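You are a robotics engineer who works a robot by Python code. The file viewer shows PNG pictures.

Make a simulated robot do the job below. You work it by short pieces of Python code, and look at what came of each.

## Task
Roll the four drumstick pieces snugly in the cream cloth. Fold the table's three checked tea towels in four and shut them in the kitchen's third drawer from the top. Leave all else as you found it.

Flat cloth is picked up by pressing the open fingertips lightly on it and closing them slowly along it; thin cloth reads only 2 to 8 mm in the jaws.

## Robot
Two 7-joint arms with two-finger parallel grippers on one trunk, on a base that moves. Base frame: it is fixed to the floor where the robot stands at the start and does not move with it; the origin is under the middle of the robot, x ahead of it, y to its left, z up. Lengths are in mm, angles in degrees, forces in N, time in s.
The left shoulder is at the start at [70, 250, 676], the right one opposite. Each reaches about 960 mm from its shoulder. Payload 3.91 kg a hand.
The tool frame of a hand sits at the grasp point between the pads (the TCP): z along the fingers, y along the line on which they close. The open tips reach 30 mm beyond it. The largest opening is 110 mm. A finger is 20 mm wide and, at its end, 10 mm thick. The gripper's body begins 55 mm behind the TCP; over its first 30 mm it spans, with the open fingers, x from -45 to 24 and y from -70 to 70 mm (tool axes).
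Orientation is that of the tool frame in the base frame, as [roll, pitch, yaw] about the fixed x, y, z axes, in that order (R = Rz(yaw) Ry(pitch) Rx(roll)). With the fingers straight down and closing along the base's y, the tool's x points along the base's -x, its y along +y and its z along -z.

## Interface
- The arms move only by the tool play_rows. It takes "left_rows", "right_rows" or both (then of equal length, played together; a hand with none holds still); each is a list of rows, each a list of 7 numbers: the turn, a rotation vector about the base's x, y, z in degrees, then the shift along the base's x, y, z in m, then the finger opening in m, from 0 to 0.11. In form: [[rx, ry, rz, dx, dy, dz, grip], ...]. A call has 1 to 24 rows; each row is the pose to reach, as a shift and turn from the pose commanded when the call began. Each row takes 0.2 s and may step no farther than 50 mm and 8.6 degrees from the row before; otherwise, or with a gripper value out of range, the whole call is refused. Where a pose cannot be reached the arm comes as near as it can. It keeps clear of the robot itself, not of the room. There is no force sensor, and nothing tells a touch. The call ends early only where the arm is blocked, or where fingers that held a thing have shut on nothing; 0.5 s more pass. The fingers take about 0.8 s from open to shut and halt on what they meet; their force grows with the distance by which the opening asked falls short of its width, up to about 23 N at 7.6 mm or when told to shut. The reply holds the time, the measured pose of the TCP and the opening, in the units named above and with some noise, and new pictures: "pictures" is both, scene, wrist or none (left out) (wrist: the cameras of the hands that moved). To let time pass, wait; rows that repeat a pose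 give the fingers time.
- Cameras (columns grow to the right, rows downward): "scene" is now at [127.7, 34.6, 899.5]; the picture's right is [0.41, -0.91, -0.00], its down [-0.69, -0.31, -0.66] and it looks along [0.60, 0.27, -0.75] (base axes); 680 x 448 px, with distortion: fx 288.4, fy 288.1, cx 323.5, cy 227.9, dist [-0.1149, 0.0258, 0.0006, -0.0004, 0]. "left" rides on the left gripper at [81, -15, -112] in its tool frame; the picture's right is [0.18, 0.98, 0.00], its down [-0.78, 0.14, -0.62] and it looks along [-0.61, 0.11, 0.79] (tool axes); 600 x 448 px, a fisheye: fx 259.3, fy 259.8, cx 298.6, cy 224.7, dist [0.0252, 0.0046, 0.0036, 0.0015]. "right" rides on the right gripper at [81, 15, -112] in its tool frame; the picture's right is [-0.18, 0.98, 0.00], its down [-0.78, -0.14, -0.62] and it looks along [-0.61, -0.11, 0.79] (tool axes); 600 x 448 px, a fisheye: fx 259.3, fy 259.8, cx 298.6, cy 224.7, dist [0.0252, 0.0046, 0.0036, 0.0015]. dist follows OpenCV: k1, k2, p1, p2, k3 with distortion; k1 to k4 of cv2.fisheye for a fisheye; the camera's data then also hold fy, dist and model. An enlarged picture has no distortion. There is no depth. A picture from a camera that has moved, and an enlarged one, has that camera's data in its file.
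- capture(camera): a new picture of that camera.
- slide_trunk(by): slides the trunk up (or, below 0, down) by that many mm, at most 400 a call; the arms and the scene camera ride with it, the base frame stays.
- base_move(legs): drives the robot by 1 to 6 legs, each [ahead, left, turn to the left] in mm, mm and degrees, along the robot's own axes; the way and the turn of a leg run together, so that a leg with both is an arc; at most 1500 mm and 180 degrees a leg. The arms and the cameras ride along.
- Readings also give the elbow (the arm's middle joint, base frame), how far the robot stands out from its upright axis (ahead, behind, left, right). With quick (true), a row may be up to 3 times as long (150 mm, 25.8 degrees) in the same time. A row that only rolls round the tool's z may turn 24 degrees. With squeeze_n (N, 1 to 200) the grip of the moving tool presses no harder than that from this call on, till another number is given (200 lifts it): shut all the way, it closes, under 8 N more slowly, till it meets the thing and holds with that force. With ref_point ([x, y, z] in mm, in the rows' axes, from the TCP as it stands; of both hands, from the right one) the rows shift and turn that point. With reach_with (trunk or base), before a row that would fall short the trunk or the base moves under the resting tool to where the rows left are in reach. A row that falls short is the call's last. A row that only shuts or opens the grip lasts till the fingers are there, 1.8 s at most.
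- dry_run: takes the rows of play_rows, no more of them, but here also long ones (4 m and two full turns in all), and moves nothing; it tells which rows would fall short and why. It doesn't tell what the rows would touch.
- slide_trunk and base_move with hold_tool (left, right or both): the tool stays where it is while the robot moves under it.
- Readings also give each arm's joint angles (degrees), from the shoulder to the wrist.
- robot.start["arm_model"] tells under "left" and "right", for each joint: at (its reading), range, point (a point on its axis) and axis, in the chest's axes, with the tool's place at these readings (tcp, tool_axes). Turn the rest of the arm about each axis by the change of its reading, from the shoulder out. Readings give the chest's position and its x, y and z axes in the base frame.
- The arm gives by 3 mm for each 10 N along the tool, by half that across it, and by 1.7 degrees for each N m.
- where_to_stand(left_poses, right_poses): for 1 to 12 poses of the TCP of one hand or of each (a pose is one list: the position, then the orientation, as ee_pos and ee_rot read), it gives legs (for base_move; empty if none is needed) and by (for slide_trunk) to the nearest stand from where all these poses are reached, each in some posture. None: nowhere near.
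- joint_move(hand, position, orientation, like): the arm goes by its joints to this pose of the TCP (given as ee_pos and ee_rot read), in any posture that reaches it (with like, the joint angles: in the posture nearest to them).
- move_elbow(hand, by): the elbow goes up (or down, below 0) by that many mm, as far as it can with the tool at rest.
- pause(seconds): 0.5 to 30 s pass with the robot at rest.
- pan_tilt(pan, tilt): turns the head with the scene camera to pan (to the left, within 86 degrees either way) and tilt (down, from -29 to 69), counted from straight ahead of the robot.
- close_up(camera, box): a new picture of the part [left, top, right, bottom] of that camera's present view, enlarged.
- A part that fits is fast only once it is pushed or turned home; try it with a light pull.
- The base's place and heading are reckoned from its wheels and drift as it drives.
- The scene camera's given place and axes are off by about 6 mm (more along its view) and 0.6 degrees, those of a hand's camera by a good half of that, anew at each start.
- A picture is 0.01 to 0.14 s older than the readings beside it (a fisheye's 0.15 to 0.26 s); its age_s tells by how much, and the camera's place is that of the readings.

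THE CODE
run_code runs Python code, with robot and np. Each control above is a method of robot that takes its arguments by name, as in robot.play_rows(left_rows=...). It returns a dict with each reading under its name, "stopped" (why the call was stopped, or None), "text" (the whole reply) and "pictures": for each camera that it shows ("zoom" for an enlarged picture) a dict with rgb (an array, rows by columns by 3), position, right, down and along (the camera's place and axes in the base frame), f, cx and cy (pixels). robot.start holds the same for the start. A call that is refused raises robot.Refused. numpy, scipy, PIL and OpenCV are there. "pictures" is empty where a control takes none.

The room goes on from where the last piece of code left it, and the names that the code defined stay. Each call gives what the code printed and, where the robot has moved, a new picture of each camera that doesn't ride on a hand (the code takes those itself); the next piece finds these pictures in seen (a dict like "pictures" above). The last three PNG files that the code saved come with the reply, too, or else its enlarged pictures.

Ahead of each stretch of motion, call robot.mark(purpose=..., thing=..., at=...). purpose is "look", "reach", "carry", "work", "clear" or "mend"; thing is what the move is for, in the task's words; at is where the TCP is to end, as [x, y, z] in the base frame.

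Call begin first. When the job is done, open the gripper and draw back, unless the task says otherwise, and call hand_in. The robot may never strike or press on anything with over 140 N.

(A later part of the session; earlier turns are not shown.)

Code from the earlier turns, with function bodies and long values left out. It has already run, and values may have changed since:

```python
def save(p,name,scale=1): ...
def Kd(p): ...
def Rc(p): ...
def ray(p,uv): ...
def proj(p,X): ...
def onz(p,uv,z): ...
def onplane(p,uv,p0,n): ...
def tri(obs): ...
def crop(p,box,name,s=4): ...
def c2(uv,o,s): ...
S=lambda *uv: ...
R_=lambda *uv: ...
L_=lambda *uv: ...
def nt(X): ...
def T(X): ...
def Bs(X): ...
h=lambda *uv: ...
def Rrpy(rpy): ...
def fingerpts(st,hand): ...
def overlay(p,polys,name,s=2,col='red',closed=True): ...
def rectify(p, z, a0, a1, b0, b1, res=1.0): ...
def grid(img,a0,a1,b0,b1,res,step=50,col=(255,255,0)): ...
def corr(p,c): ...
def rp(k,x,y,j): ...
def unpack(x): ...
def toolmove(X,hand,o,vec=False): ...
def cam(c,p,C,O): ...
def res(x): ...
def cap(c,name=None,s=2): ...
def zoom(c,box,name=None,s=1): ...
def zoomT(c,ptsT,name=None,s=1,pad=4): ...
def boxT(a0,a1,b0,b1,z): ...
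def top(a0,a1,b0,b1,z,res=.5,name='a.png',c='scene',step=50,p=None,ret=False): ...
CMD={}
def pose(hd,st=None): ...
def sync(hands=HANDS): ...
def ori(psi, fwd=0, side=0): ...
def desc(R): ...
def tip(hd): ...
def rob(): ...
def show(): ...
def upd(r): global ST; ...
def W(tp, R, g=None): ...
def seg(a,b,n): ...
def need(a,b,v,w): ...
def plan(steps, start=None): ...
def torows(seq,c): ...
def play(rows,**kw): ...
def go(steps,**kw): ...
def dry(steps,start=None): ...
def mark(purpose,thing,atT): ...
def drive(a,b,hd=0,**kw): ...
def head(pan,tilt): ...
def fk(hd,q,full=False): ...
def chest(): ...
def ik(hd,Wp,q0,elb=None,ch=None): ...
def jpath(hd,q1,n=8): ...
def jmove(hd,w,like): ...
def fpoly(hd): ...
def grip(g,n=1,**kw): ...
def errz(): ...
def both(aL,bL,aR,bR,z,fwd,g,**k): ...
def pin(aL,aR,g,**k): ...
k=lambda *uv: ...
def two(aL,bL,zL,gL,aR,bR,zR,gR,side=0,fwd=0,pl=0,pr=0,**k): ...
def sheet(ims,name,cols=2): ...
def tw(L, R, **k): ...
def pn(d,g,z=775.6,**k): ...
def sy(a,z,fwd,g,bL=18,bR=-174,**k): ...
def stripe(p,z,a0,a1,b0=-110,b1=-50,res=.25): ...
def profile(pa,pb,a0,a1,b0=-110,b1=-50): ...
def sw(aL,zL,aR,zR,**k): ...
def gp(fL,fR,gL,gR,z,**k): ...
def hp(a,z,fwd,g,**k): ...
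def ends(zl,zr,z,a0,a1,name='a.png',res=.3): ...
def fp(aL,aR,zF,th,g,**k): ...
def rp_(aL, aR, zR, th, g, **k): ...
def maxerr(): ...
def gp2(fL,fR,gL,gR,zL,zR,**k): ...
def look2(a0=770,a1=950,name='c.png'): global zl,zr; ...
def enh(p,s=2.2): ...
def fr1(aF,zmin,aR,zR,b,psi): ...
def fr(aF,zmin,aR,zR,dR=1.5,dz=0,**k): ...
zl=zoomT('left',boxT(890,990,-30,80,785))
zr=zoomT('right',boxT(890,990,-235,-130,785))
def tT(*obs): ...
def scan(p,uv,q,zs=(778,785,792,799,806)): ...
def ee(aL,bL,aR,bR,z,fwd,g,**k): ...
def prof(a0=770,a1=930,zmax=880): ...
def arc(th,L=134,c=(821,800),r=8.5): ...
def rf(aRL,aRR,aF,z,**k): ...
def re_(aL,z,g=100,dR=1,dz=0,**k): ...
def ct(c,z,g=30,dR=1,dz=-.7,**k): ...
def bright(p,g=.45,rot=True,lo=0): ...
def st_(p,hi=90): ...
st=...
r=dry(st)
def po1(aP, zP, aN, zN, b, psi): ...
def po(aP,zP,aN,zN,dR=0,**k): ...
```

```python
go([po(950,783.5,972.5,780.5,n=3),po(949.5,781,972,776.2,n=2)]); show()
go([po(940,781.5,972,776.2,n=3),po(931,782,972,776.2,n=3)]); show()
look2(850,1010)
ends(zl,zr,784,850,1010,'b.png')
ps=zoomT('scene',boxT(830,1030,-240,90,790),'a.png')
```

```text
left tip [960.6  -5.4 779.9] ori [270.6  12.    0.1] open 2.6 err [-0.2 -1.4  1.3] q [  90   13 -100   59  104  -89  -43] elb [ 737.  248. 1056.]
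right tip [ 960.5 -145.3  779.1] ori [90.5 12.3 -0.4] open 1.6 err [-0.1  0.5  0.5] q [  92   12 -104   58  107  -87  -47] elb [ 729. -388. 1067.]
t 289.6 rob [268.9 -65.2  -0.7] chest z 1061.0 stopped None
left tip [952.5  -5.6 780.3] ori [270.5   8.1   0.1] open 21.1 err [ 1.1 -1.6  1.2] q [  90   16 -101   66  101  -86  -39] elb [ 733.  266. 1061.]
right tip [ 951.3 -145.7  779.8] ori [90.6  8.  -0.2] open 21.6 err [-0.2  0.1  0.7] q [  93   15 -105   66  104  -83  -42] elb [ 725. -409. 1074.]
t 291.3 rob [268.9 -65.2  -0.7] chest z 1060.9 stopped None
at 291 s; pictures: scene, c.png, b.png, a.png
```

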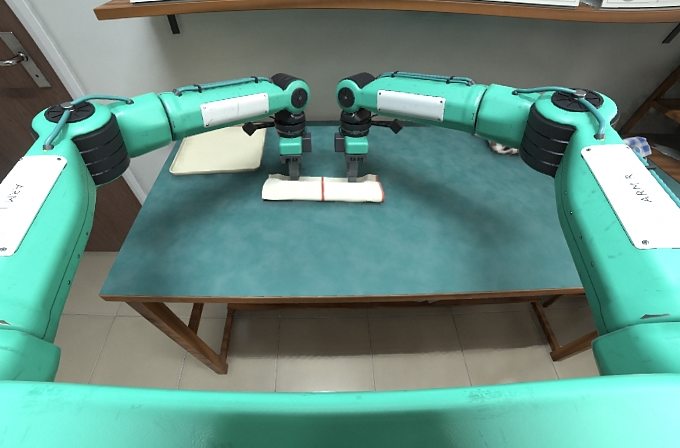

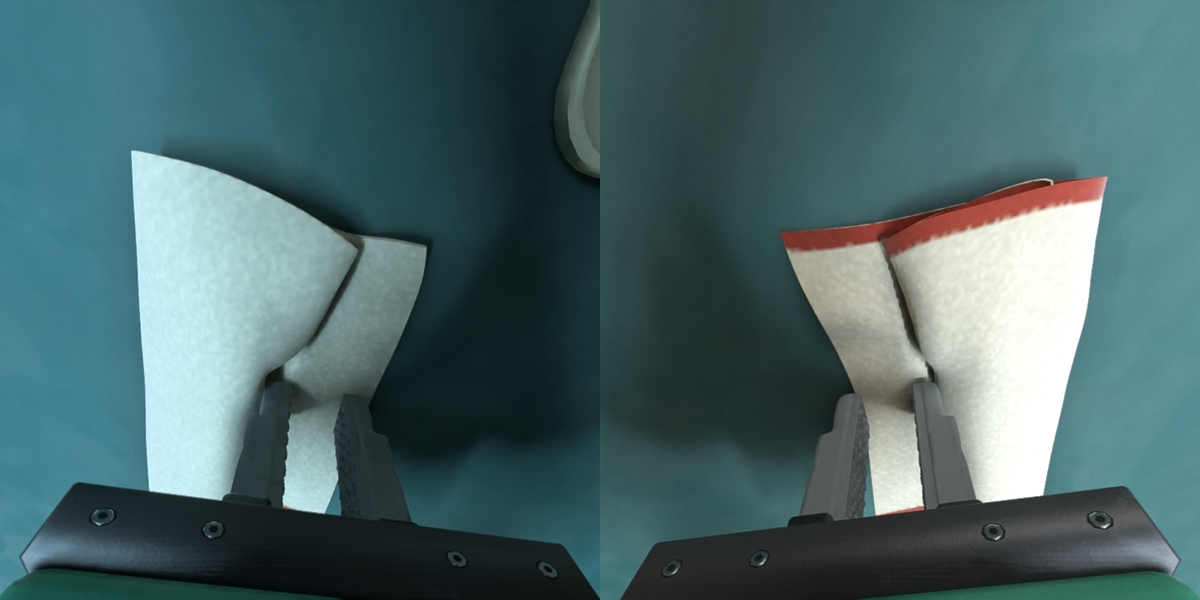

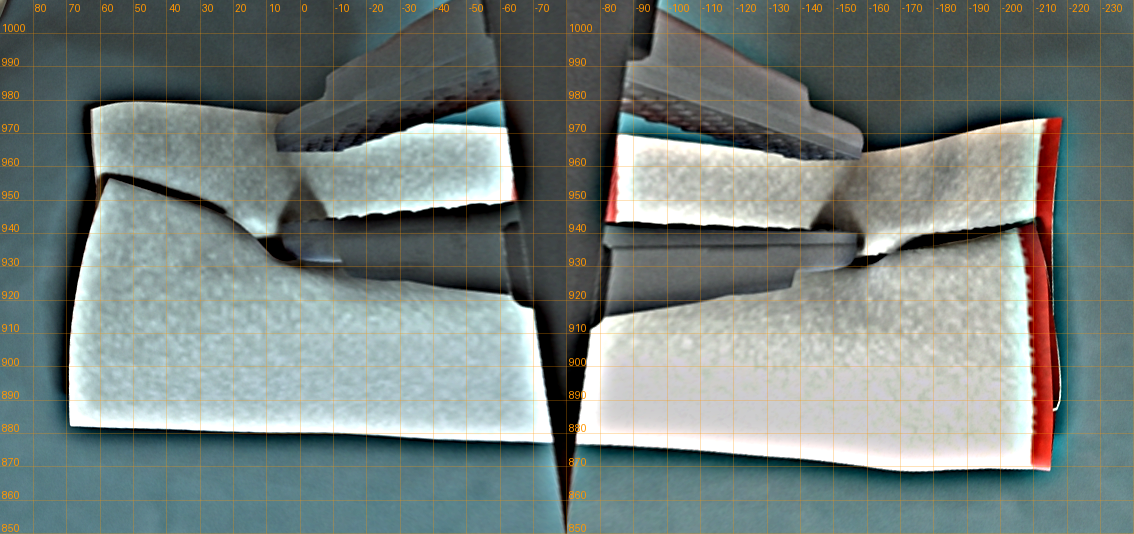

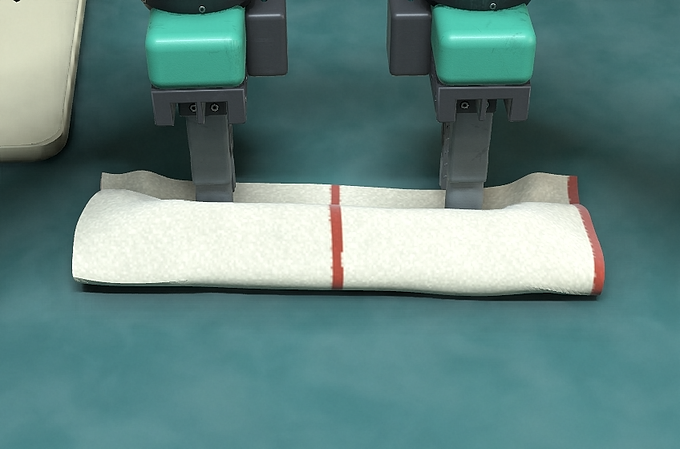

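```python
def po2(L,R,**k): return tw(po1(*L,-4,-89.3),po1(*R,-146,90.7),**k)
go([po2((931,783.5,972,781),(931,783.5,972,781),n=1),po2((931,783.5,964,781),(927,783.5,959,781),n=2),po2((930.5,781.5,964,775.6),(926,781.5,959,775.2),n=2)]); show()
go([po2((925,782,964,775.6),(919,782,959,775.2),n=3),po2((920,782.5,964,775.6),(913,782.5,959,775.2),n=3)]); show()
look2(840,1000)
ends(zl,zr,786,840,1000,'b.png')
ps=zoomT('scene',boxT(830,1010,-240,90,790),'a.png')
```

```text
left tip [946.6  -4.9 780.3] ori [270.6   9.7  -0. ] open 13.0 err [-0.8 -0.9  1.8] q [  90   16 -100   66  101  -87  -39] elb [ 733.  266. 1058.]
right tip [ 942.6 -145.9  779.5] ori [90.5 10.8 -0.2] open 12.7 err [0.1 0.  1.2] q [  92   15 -104   65  106  -86  -43] elb [ 725. -407. 1070.]
t 292.9 rob [268.9 -65.2  -0.7] chest z 1061.0 stopped None
left tip [942.8  -5.1 780.9] ori [270.8   8.8   0. ] open 24.0 err [ 0.7 -1.1  1.8] q [  90   16 -100   68  101  -86  -38] elb [ 732.  271. 1059.]
right tip [ 936.6 -145.8  780. ] ori [90.4  9.  -0.2] open 25.5 err [0.6 0.1 1.1] q [  92   16 -104   69  104  -84  -40] elb [ 723. -417. 1073.]
t 294.5 rob [268.9 -65.2  -0.7] chest z 1060.9 stopped None
at 294 s; pictures: scene, c.png, b.png, a.png
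```

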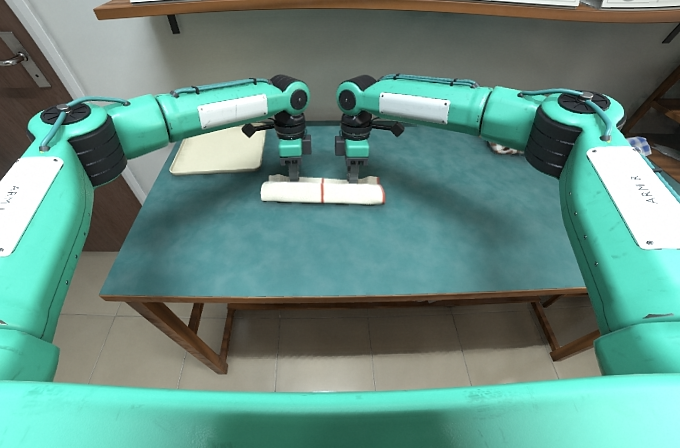

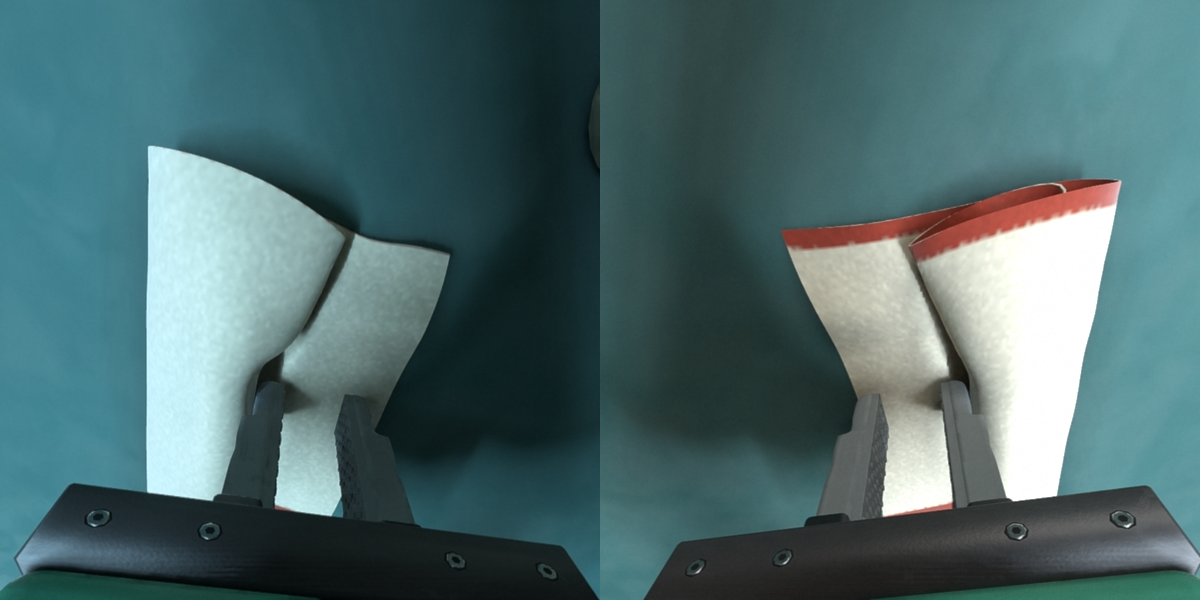

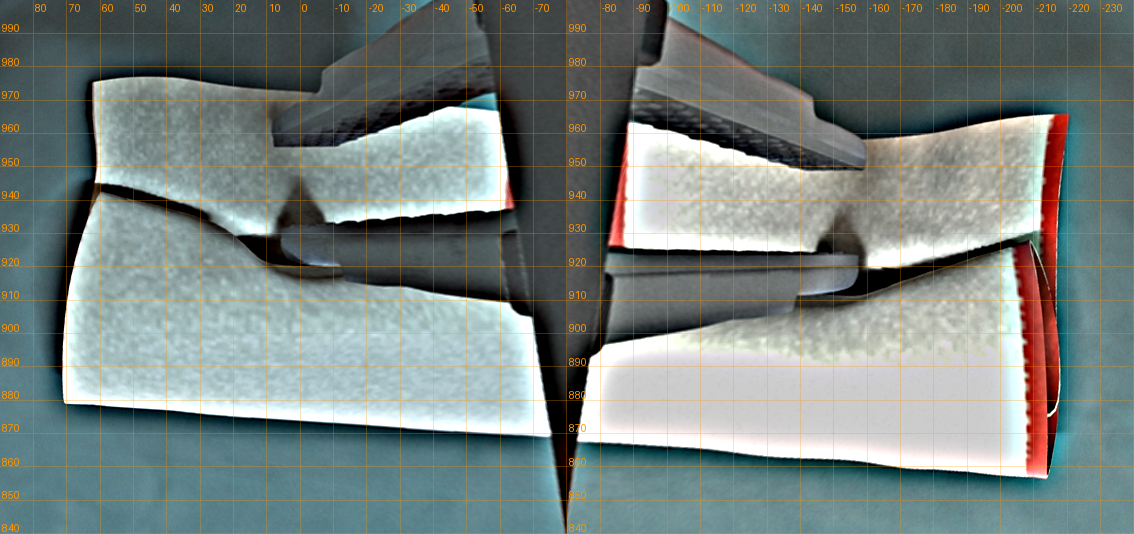

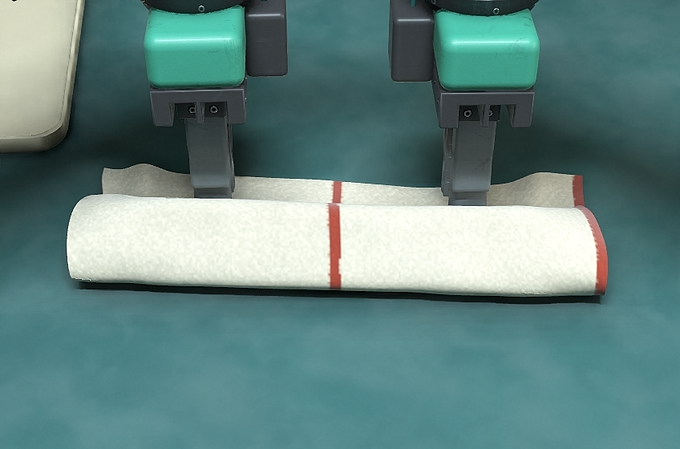

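```python
mark('reach','cream cloth',(895,-76,850))
go([po2((925,790,968,785),(918,790,963,785),n=2),tw((945,-4,825,-89.3,4,0,40),(940,-146,825,90.7,4,0,40)),tw((900,-4,850,-89.3,0,0,100),(893,-146,850,90.7,0,0,100))])
show()
o,pa,pb=prof(850,980,830); print(o)
look2(840,1000)
ends(zl,zr,790,840,1000,'b.png')
ps=zoomT('scene',boxT(830,1010,-240,90,790),'a.png')
```

```text
left tip [900.   -5.7 849.5] ori [270.6   0.    0. ] open 100.1 err [-0.  -1.7 -0.5] q [  98   23 -100   88   98  -84  -25] elb [ 715.  317. 1109.]
right tip [ 893.1 -146.4  849.3] ori [90.8  0.2 -0.1] open 99.7 err [ 0.2 -0.5 -0.7] q [ 101   23 -104   89  101  -81  -28] elb [ 703. -462. 1129.]
t 296.1 rob [268.9 -65.2  -0.7] chest z 1058.7 stopped None
[(868, 795.0), (872, 796.9), (876, 798.7), (880, 800.5), (884, 802.5), (888, 804.1), (892, 805.1), (896, 805.5), (900, 805.1), (904, 804.0), (908, 802.0), (924, 776.1), (928, 776.2), (932, 776.1), (936, 776.1), (940, 776.2), (944, 776.3), (948, 776.4), (952, 776.6), (956, 776.6), (960, 776.6), (964, 776.7)]
at 296 s; pictures: scene, c.png, b.png, a.png
```

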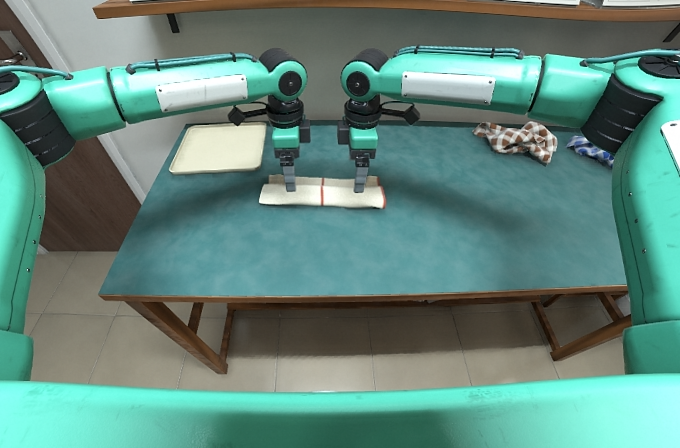

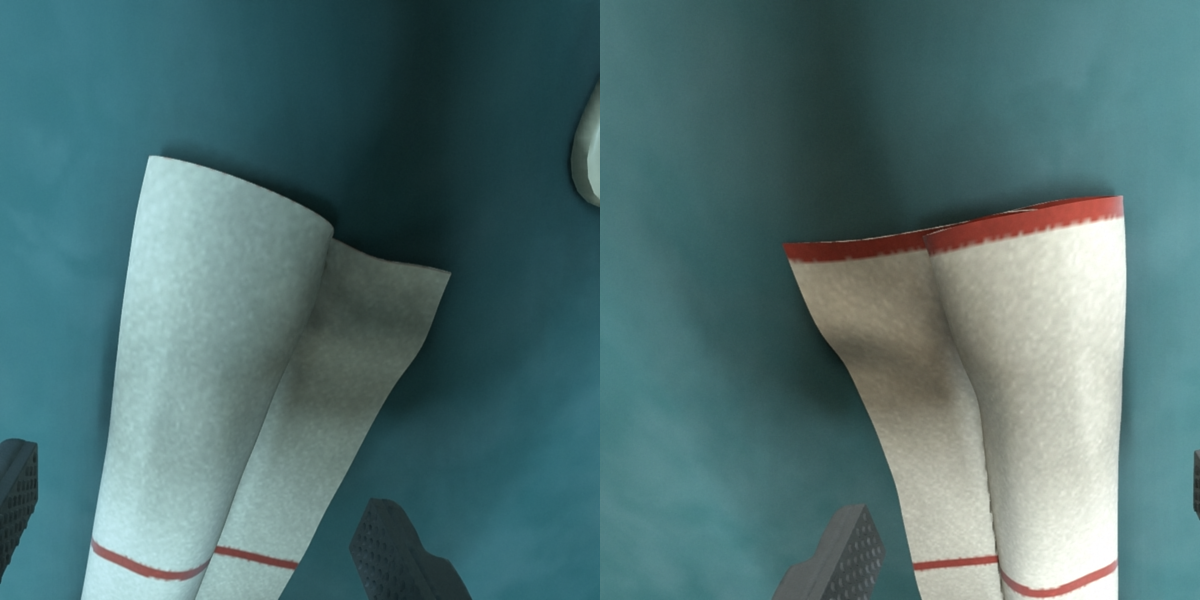

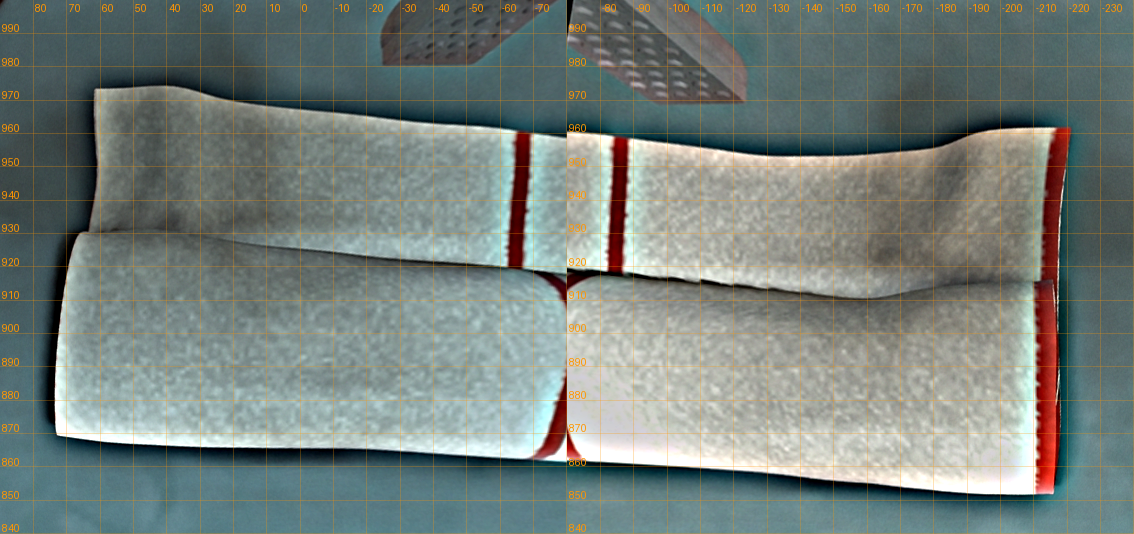

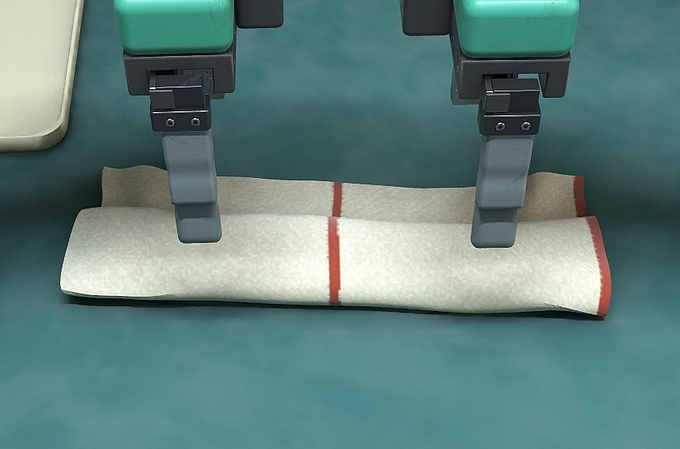

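```python
mark('work','cream cloth',(1015,-76,794))
go([ct(866,822,30,dR=-10),ct(861,806,30,dR=-10,v=20),ct(861,796,30,dR=-10,v=6)]); print(errz())
if maxerr()<1.2:
    go([ct(862,793.3,30,dR=-10,n=1)]); print(errz())
z0=CMD['left'][0][2]-30
for c in (895,930):
    if maxerr()>4.5: break
    go([ct(c,z0,dR=-10,v=12)]); print(c,errz())
show()
look2(860,1020)
ends(zl,zr,788,860,1020,'b.png')
ps=zoomT('scene',boxT(850,1030,-240,90,790),'a.png')
```

```text
({'left': 0.1, 'right': 0.1}, {'left': 796.1, 'right': 795.4})
({'left': 0.7, 'right': 1.9}, {'left': 794.0, 'right': 794.5})
895 ({'left': 1.3, 'right': 1.1}, {'left': 794.6, 'right': 793.7})
930 ({'left': 0.4, 'right': 1.1}, {'left': 793.7, 'right': 793.7})
left tip [928.9  -5.1 793.7] ori [270.6   0.1   0.1] open 30.2 err [-1.1 -1.1  0.4] q [  94   21 -102   80   95  -80  -30] elb [ 723.  300. 1080.]
right tip [ 919.1 -145.7  793.7] ori [90.8 -0.  -0. ] open 29.7 err [-0.9  0.3  1.1] q [  96   21 -106   82   97  -77  -32] elb [ 713. -447. 1094.]
t 300.3 rob [268.8 -65.2  -0.7] chest z 1059.2 stopped None
at 300 s; pictures: scene, c.png, b.png, a.png
```

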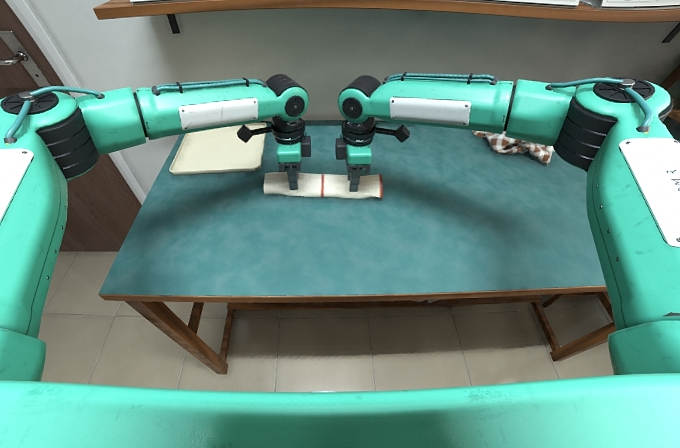

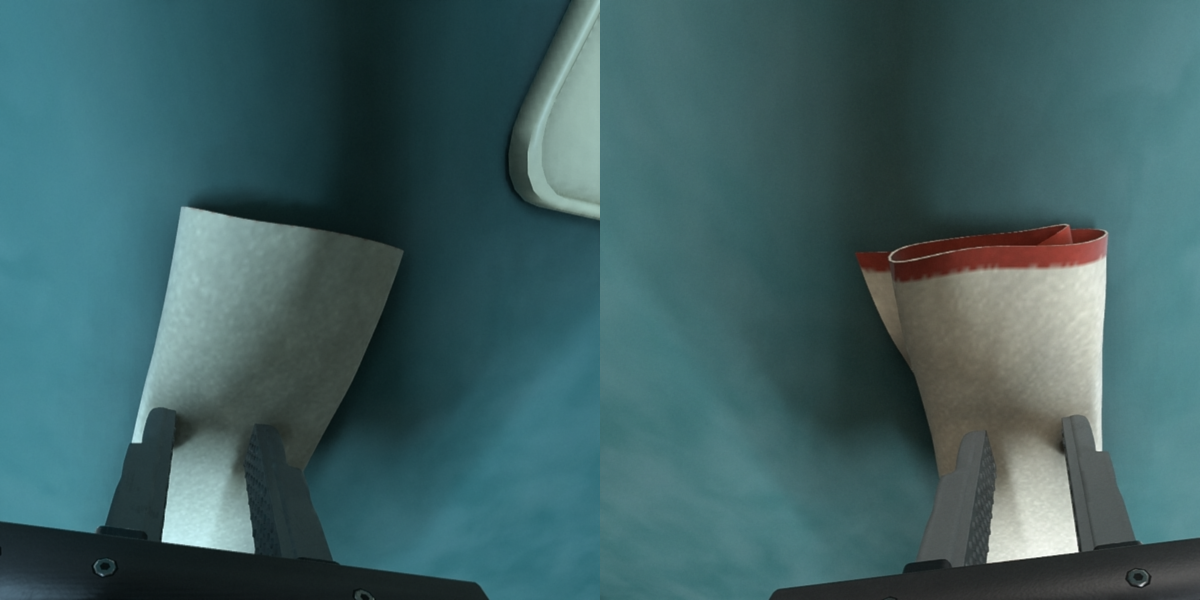

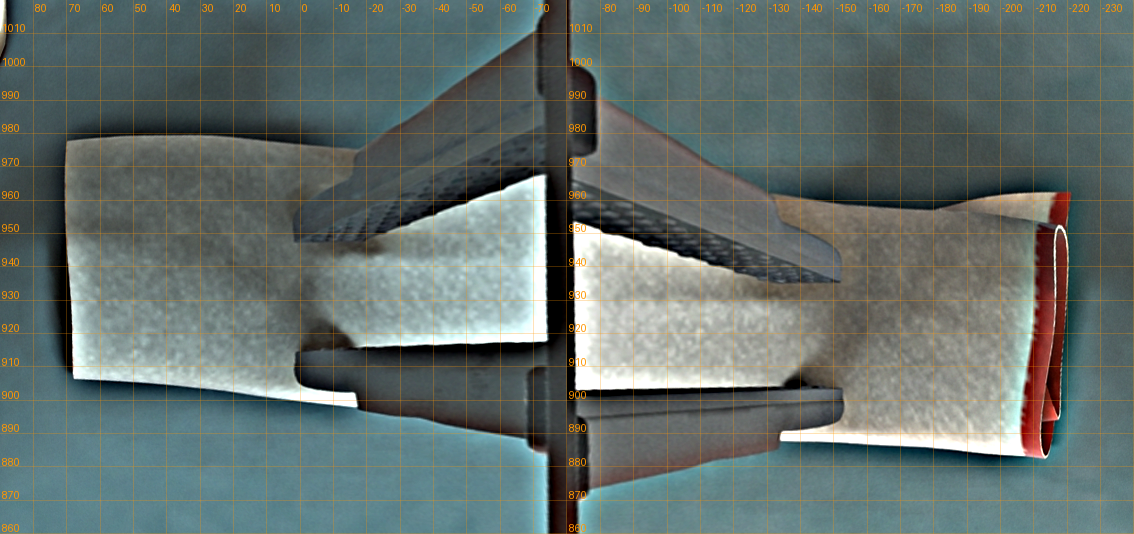

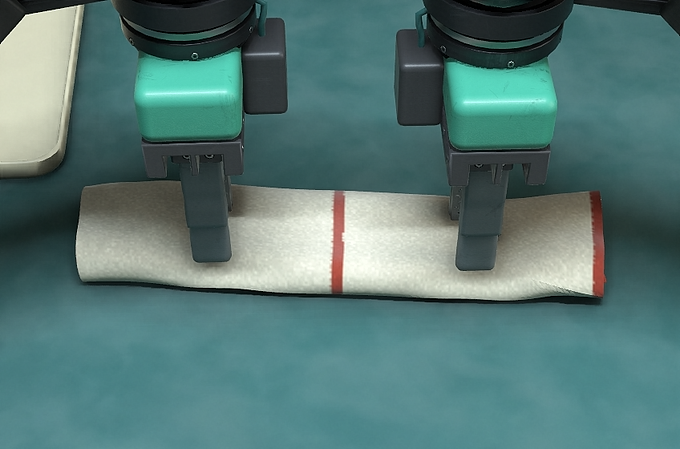

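```python
mark('mend','cream cloth',(960,-76,782))
go([ct(931,808,30,dR=-10,n=1),po2((985,808,1018,807),(967,808,1000,807)),po2((984,783,1017,781.5),(966,783,999,781.5),v=15)]); print(errz())
go([po2((945,783,978,781.5),(931,783,964,781.5),v=9)]); show()
look2(850,1010)
ends(zl,zr,782,850,1010,'b.png')
```

```text
({'left': 0.5, 'right': 0.4}, {'left': 782.7, 'right': 782.6})
left tip [961.2  -4.9 782.1] ori [270.6   2.8   0.1] open 13.0 err [-0.2 -0.8 -0.1] q [  91   17 -101   70   97  -82  -37] elb [ 731.  275. 1066.]
right tip [ 947.3 -146.1  782.8] ori [90.7  2.4 -0.2] open 12.2 err [-0.3 -0.2  0.6] q [  94   18 -105   73  100  -79  -38] elb [ 720. -426. 1082.]
t 303.4 rob [268.9 -65.2  -0.7] chest z 1059.7 stopped None
at 304 s; pictures: scene, c.png, b.png
```

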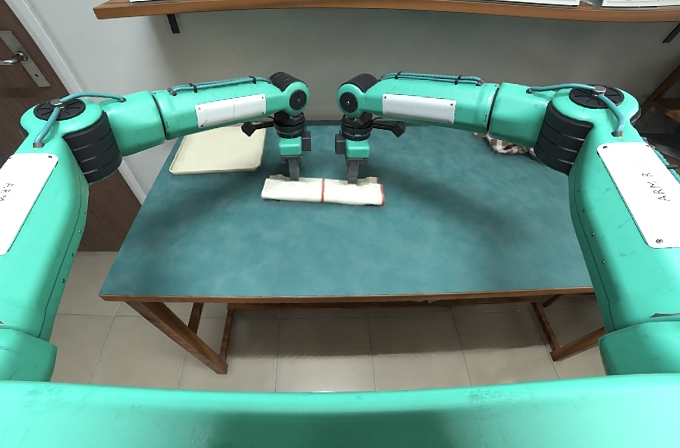

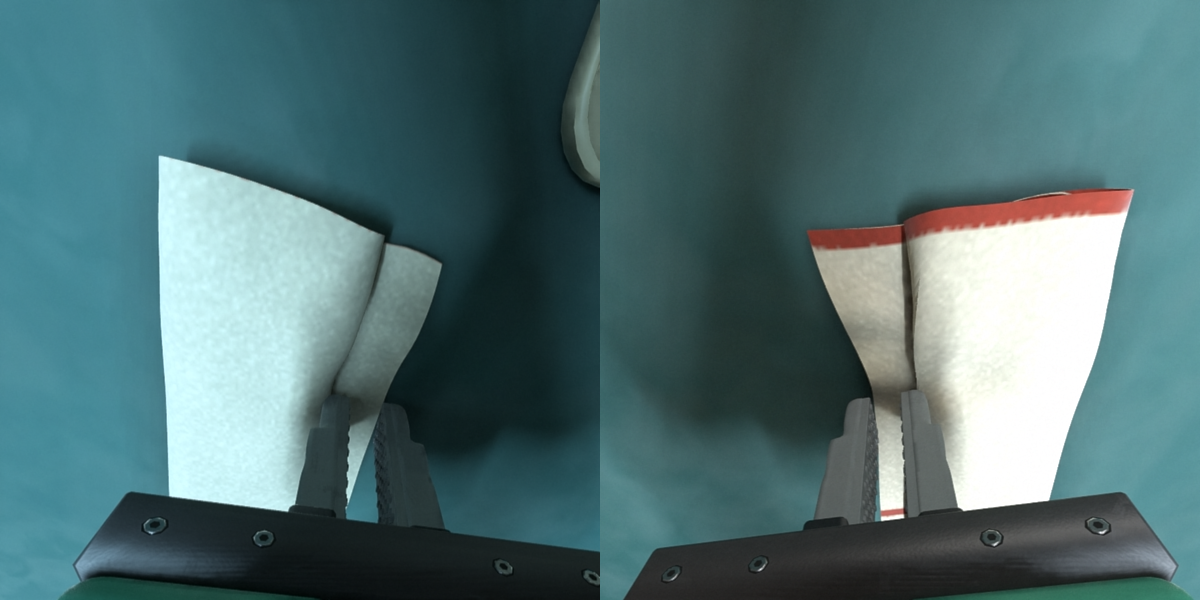

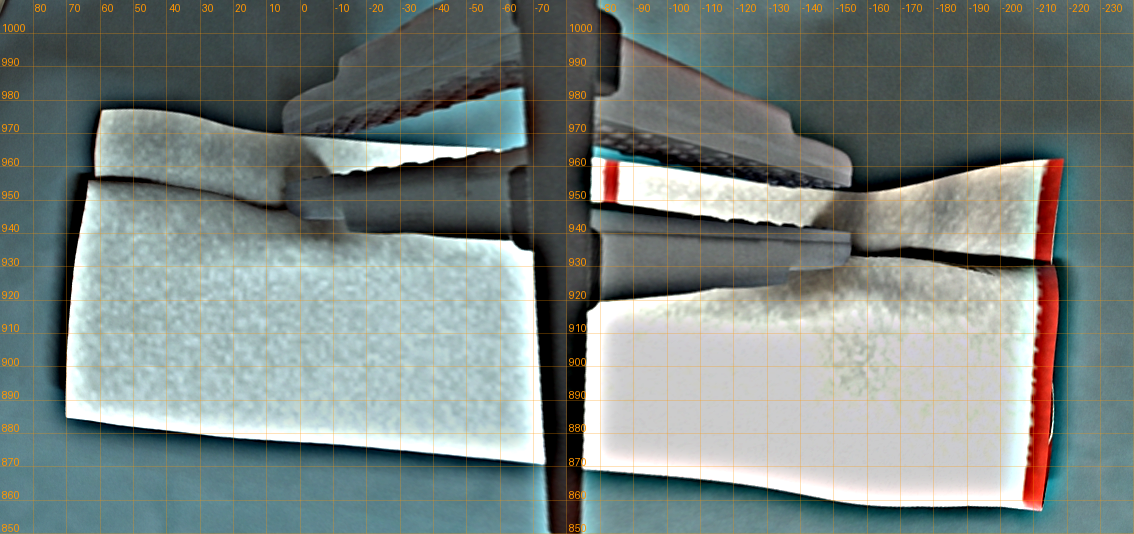

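```python
go([po2((941,783.5,964,780.5),(926,783.5,949,780.5),n=3),po2((940.5,780.8,963.5,775.6),(925.5,780.6,948.5,775.2),n=2)]); print(errz())
go([po2((930,781.5,963.5,775.6),(915,781.5,948.5,775.2),n=3),po2((918,782,963.5,775.6),(903,782,948.5,775.2),n=4)]); show()
look2(830,990)
ends(zl,zr,786,830,990,'b.png')
ps=zoomT('scene',boxT(820,1000,-240,90,790),'a.png')
```

```text
({'left': 1.3, 'right': 0.7}, {'left': 779.5, 'right': 778.6})
left tip [940.9  -4.9 779.5] ori [270.6   8.1  -0. ] open 25.5 err [ 0.2 -0.9  0.7] q [  91   17 -101   70  101  -85  -37] elb [ 731.  274. 1063.]
right tip [ 925.6 -146.6  779.2] ori [90.4  8.6  0.1] open 26.0 err [-0.1 -0.5  0.6] q [  94   17 -105   73  104  -83  -38] elb [ 720. -424. 1077.]
t 307.2 rob [268.9 -65.2  -0.7] chest z 1057.3 stopped None
at 307 s; pictures: scene, c.png, b.png, a.png
```

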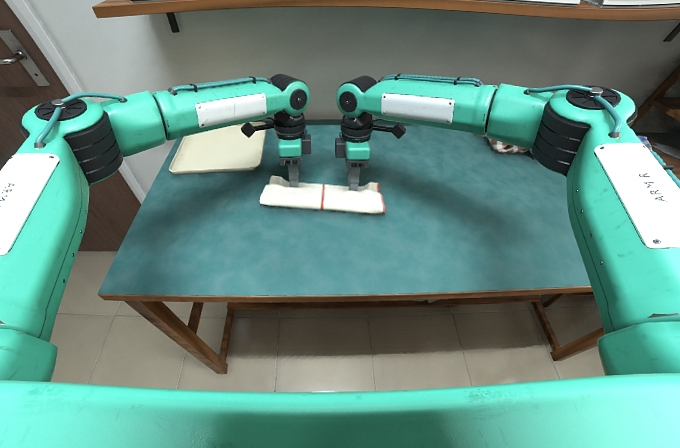

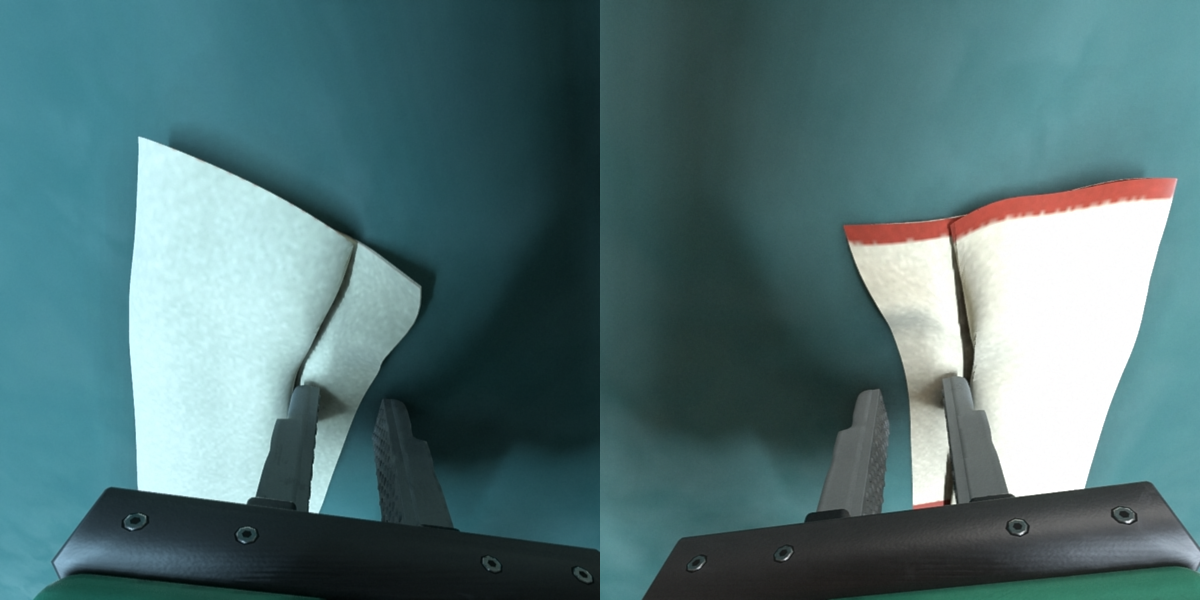

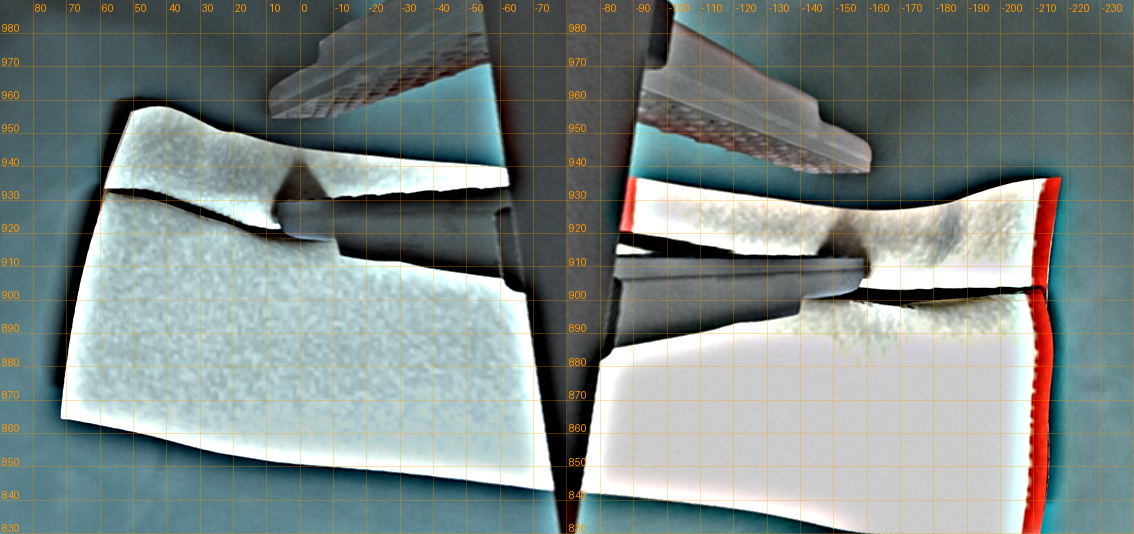

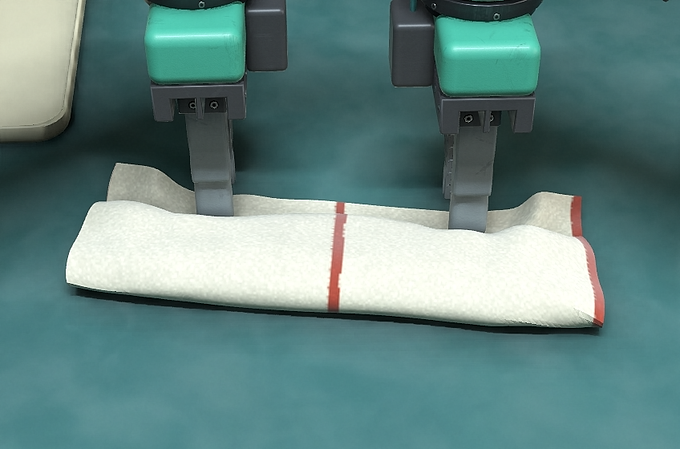

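```python
go([po2((918,786,963.5,783),(903,786,948.5,783),n=1),po2((915,786,938.5,782),(898,786,921.5,782),n=4),po2((914.5,779.5,937.5,773.6),(897.5,779.2,920.5,773.2),n=3)]); print(errz())
look2(800,960)
ends(zl,zr,782,800,960,'b.png')
```

```text
({'left': 4.4, 'right': 3.5}, {'left': 780.9, 'right': 779.7})
at 309 s; pictures: scene, c.png, b.png
```

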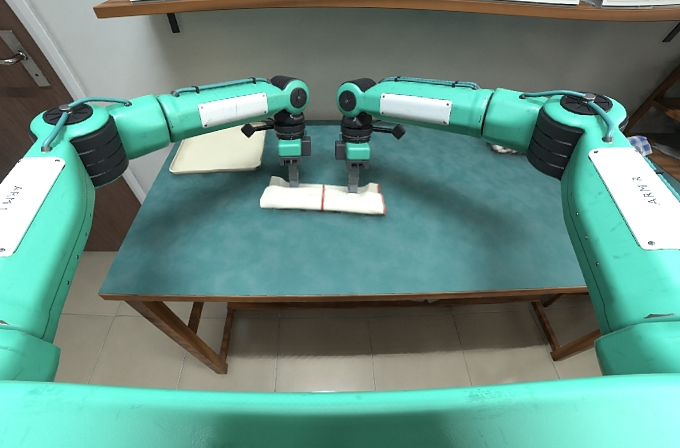

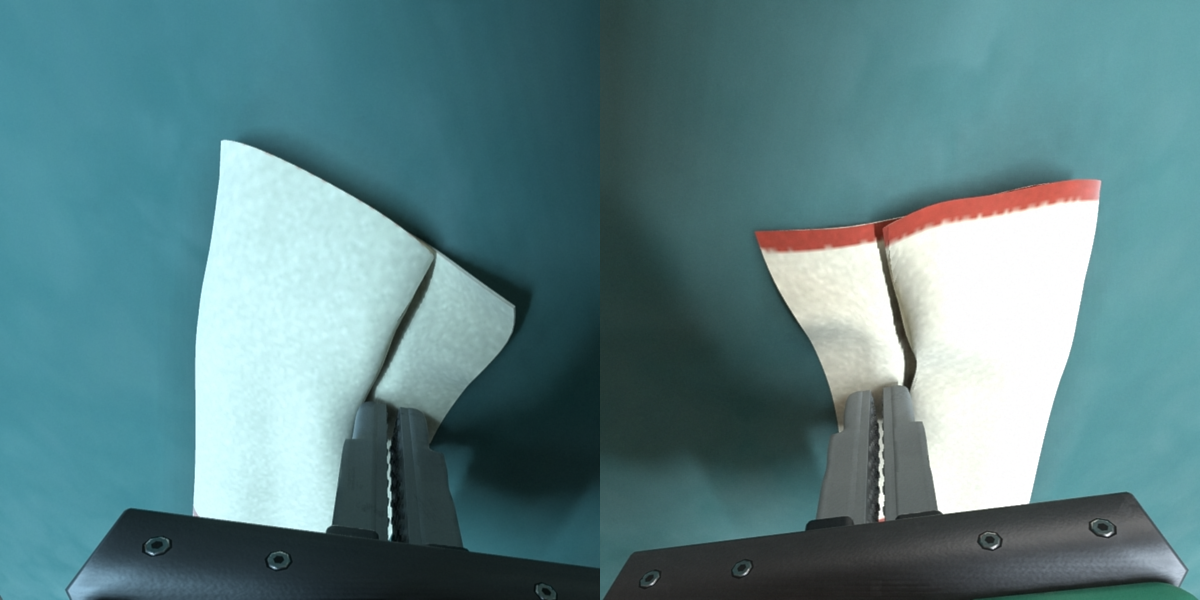

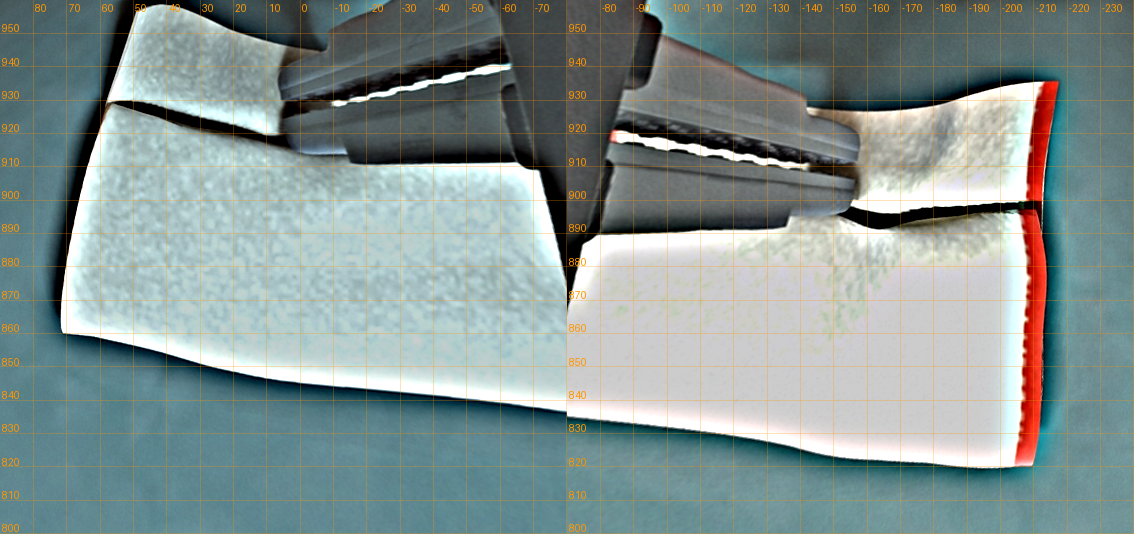

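```python
go([po2((903,778.3,937.5,774.2),(885,778.6,920.5,773.6),n=3),po2((892,778.2,937.5,774.2),(873,778.5,920.5,773.6),n=4)]); show()
look2(790,950)
ends(zl,zr,784,790,950,'b.png')
ps=zoomT('scene',boxT(790,970,-240,90,790),'a.png')
```

```text
left tip [915.9  -5.4 779.3] ori [270.7   4.8   0.1] open 25.6 err [ 1.  -1.4  3.1] q [  92   20 -102   79   98  -82  -31] elb [ 725.  296. 1069.]
right tip [ 898.5 -145.5  779.2] ori [90.4  5.9 -0.5] open 26.7 err [1.8 0.2 3.1] q [  94   21 -106   82  102  -79  -32] elb [ 714. -446. 1085.]
t 310.9 rob [269.  -65.2  -0.7] chest z 1059.7 stopped None
at 311 s; pictures: scene, c.png, b.png, a.png
```

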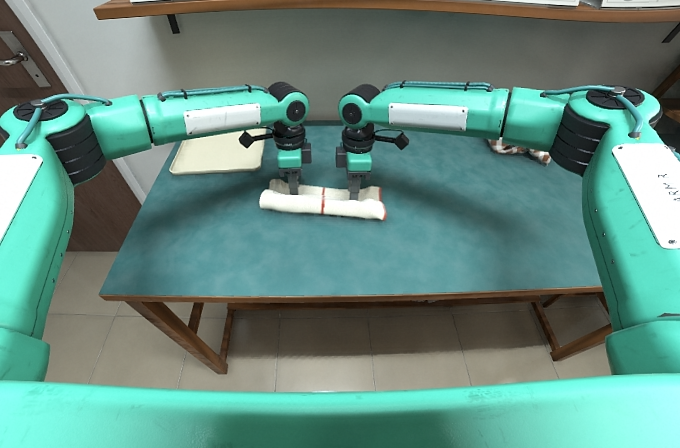

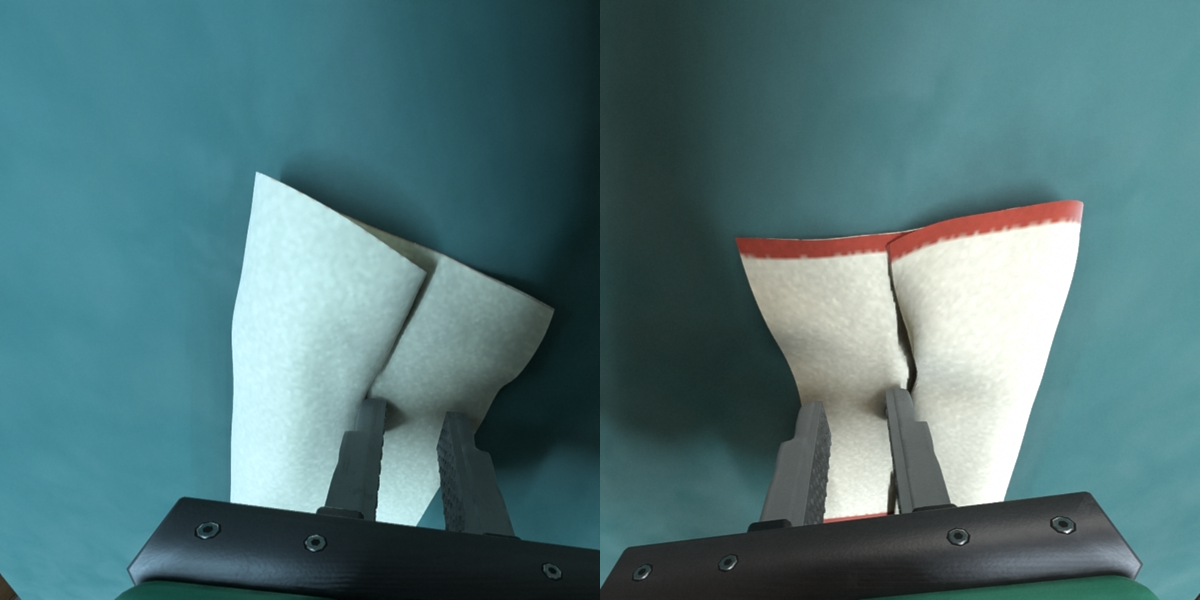

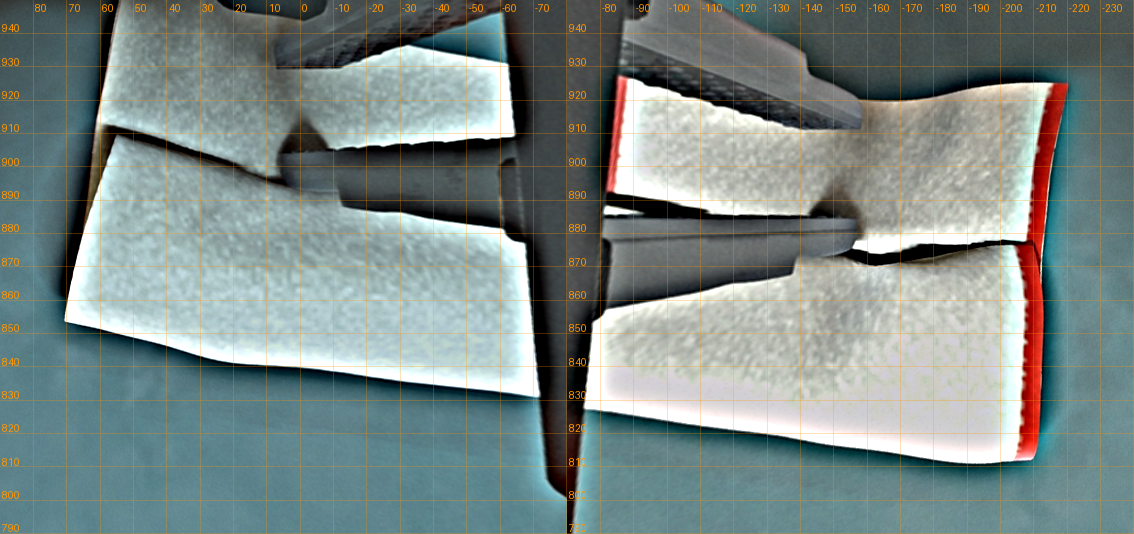

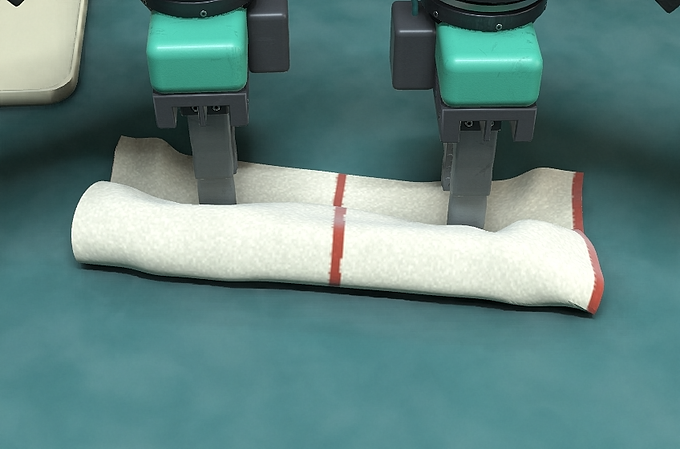

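```python
go([po2((897,786,940,783),(879,786,923,783),n=2),tw((915,-4,825,-89.3,4,0,30),(898,-146,825,90.7,4,0,30)),tw((868,-4,850,-89.3,0,0,30),(848,-146,850,90.7,0,0,30))])
show()
o,pa,pb=prof(810,950,830); print(o)
look2(790,960)
ends(zl,zr,790,790,960,'b.png')
ps=zoomT('scene',boxT(790,970,-240,90,790),'a.png')
```

```text
left tip [867.4  -4.6 850.3] ori [270.8   0.    0. ] open 30.5 err [-0.6 -0.6  0.3] q [  99   25 -100   94   98  -83  -21] elb [ 709.  330. 1115.]
right tip [ 847.1 -145.9  850.9] ori [90.8  0.   0. ] open 30.5 err [-0.9  0.1  0.9] q [ 103   26 -104   98  100  -80  -22] elb [ 694. -480. 1135.]
t 312.3 rob [268.8 -65.2  -0.7] chest z 1059.1 stopped None
[(858, 807.5), (862, 806.8), (866, 804.7), (870, 802.3), (874, 799.3), (878, 797.4)]
at 312 s; pictures: scene, c.png, b.png, a.png
```

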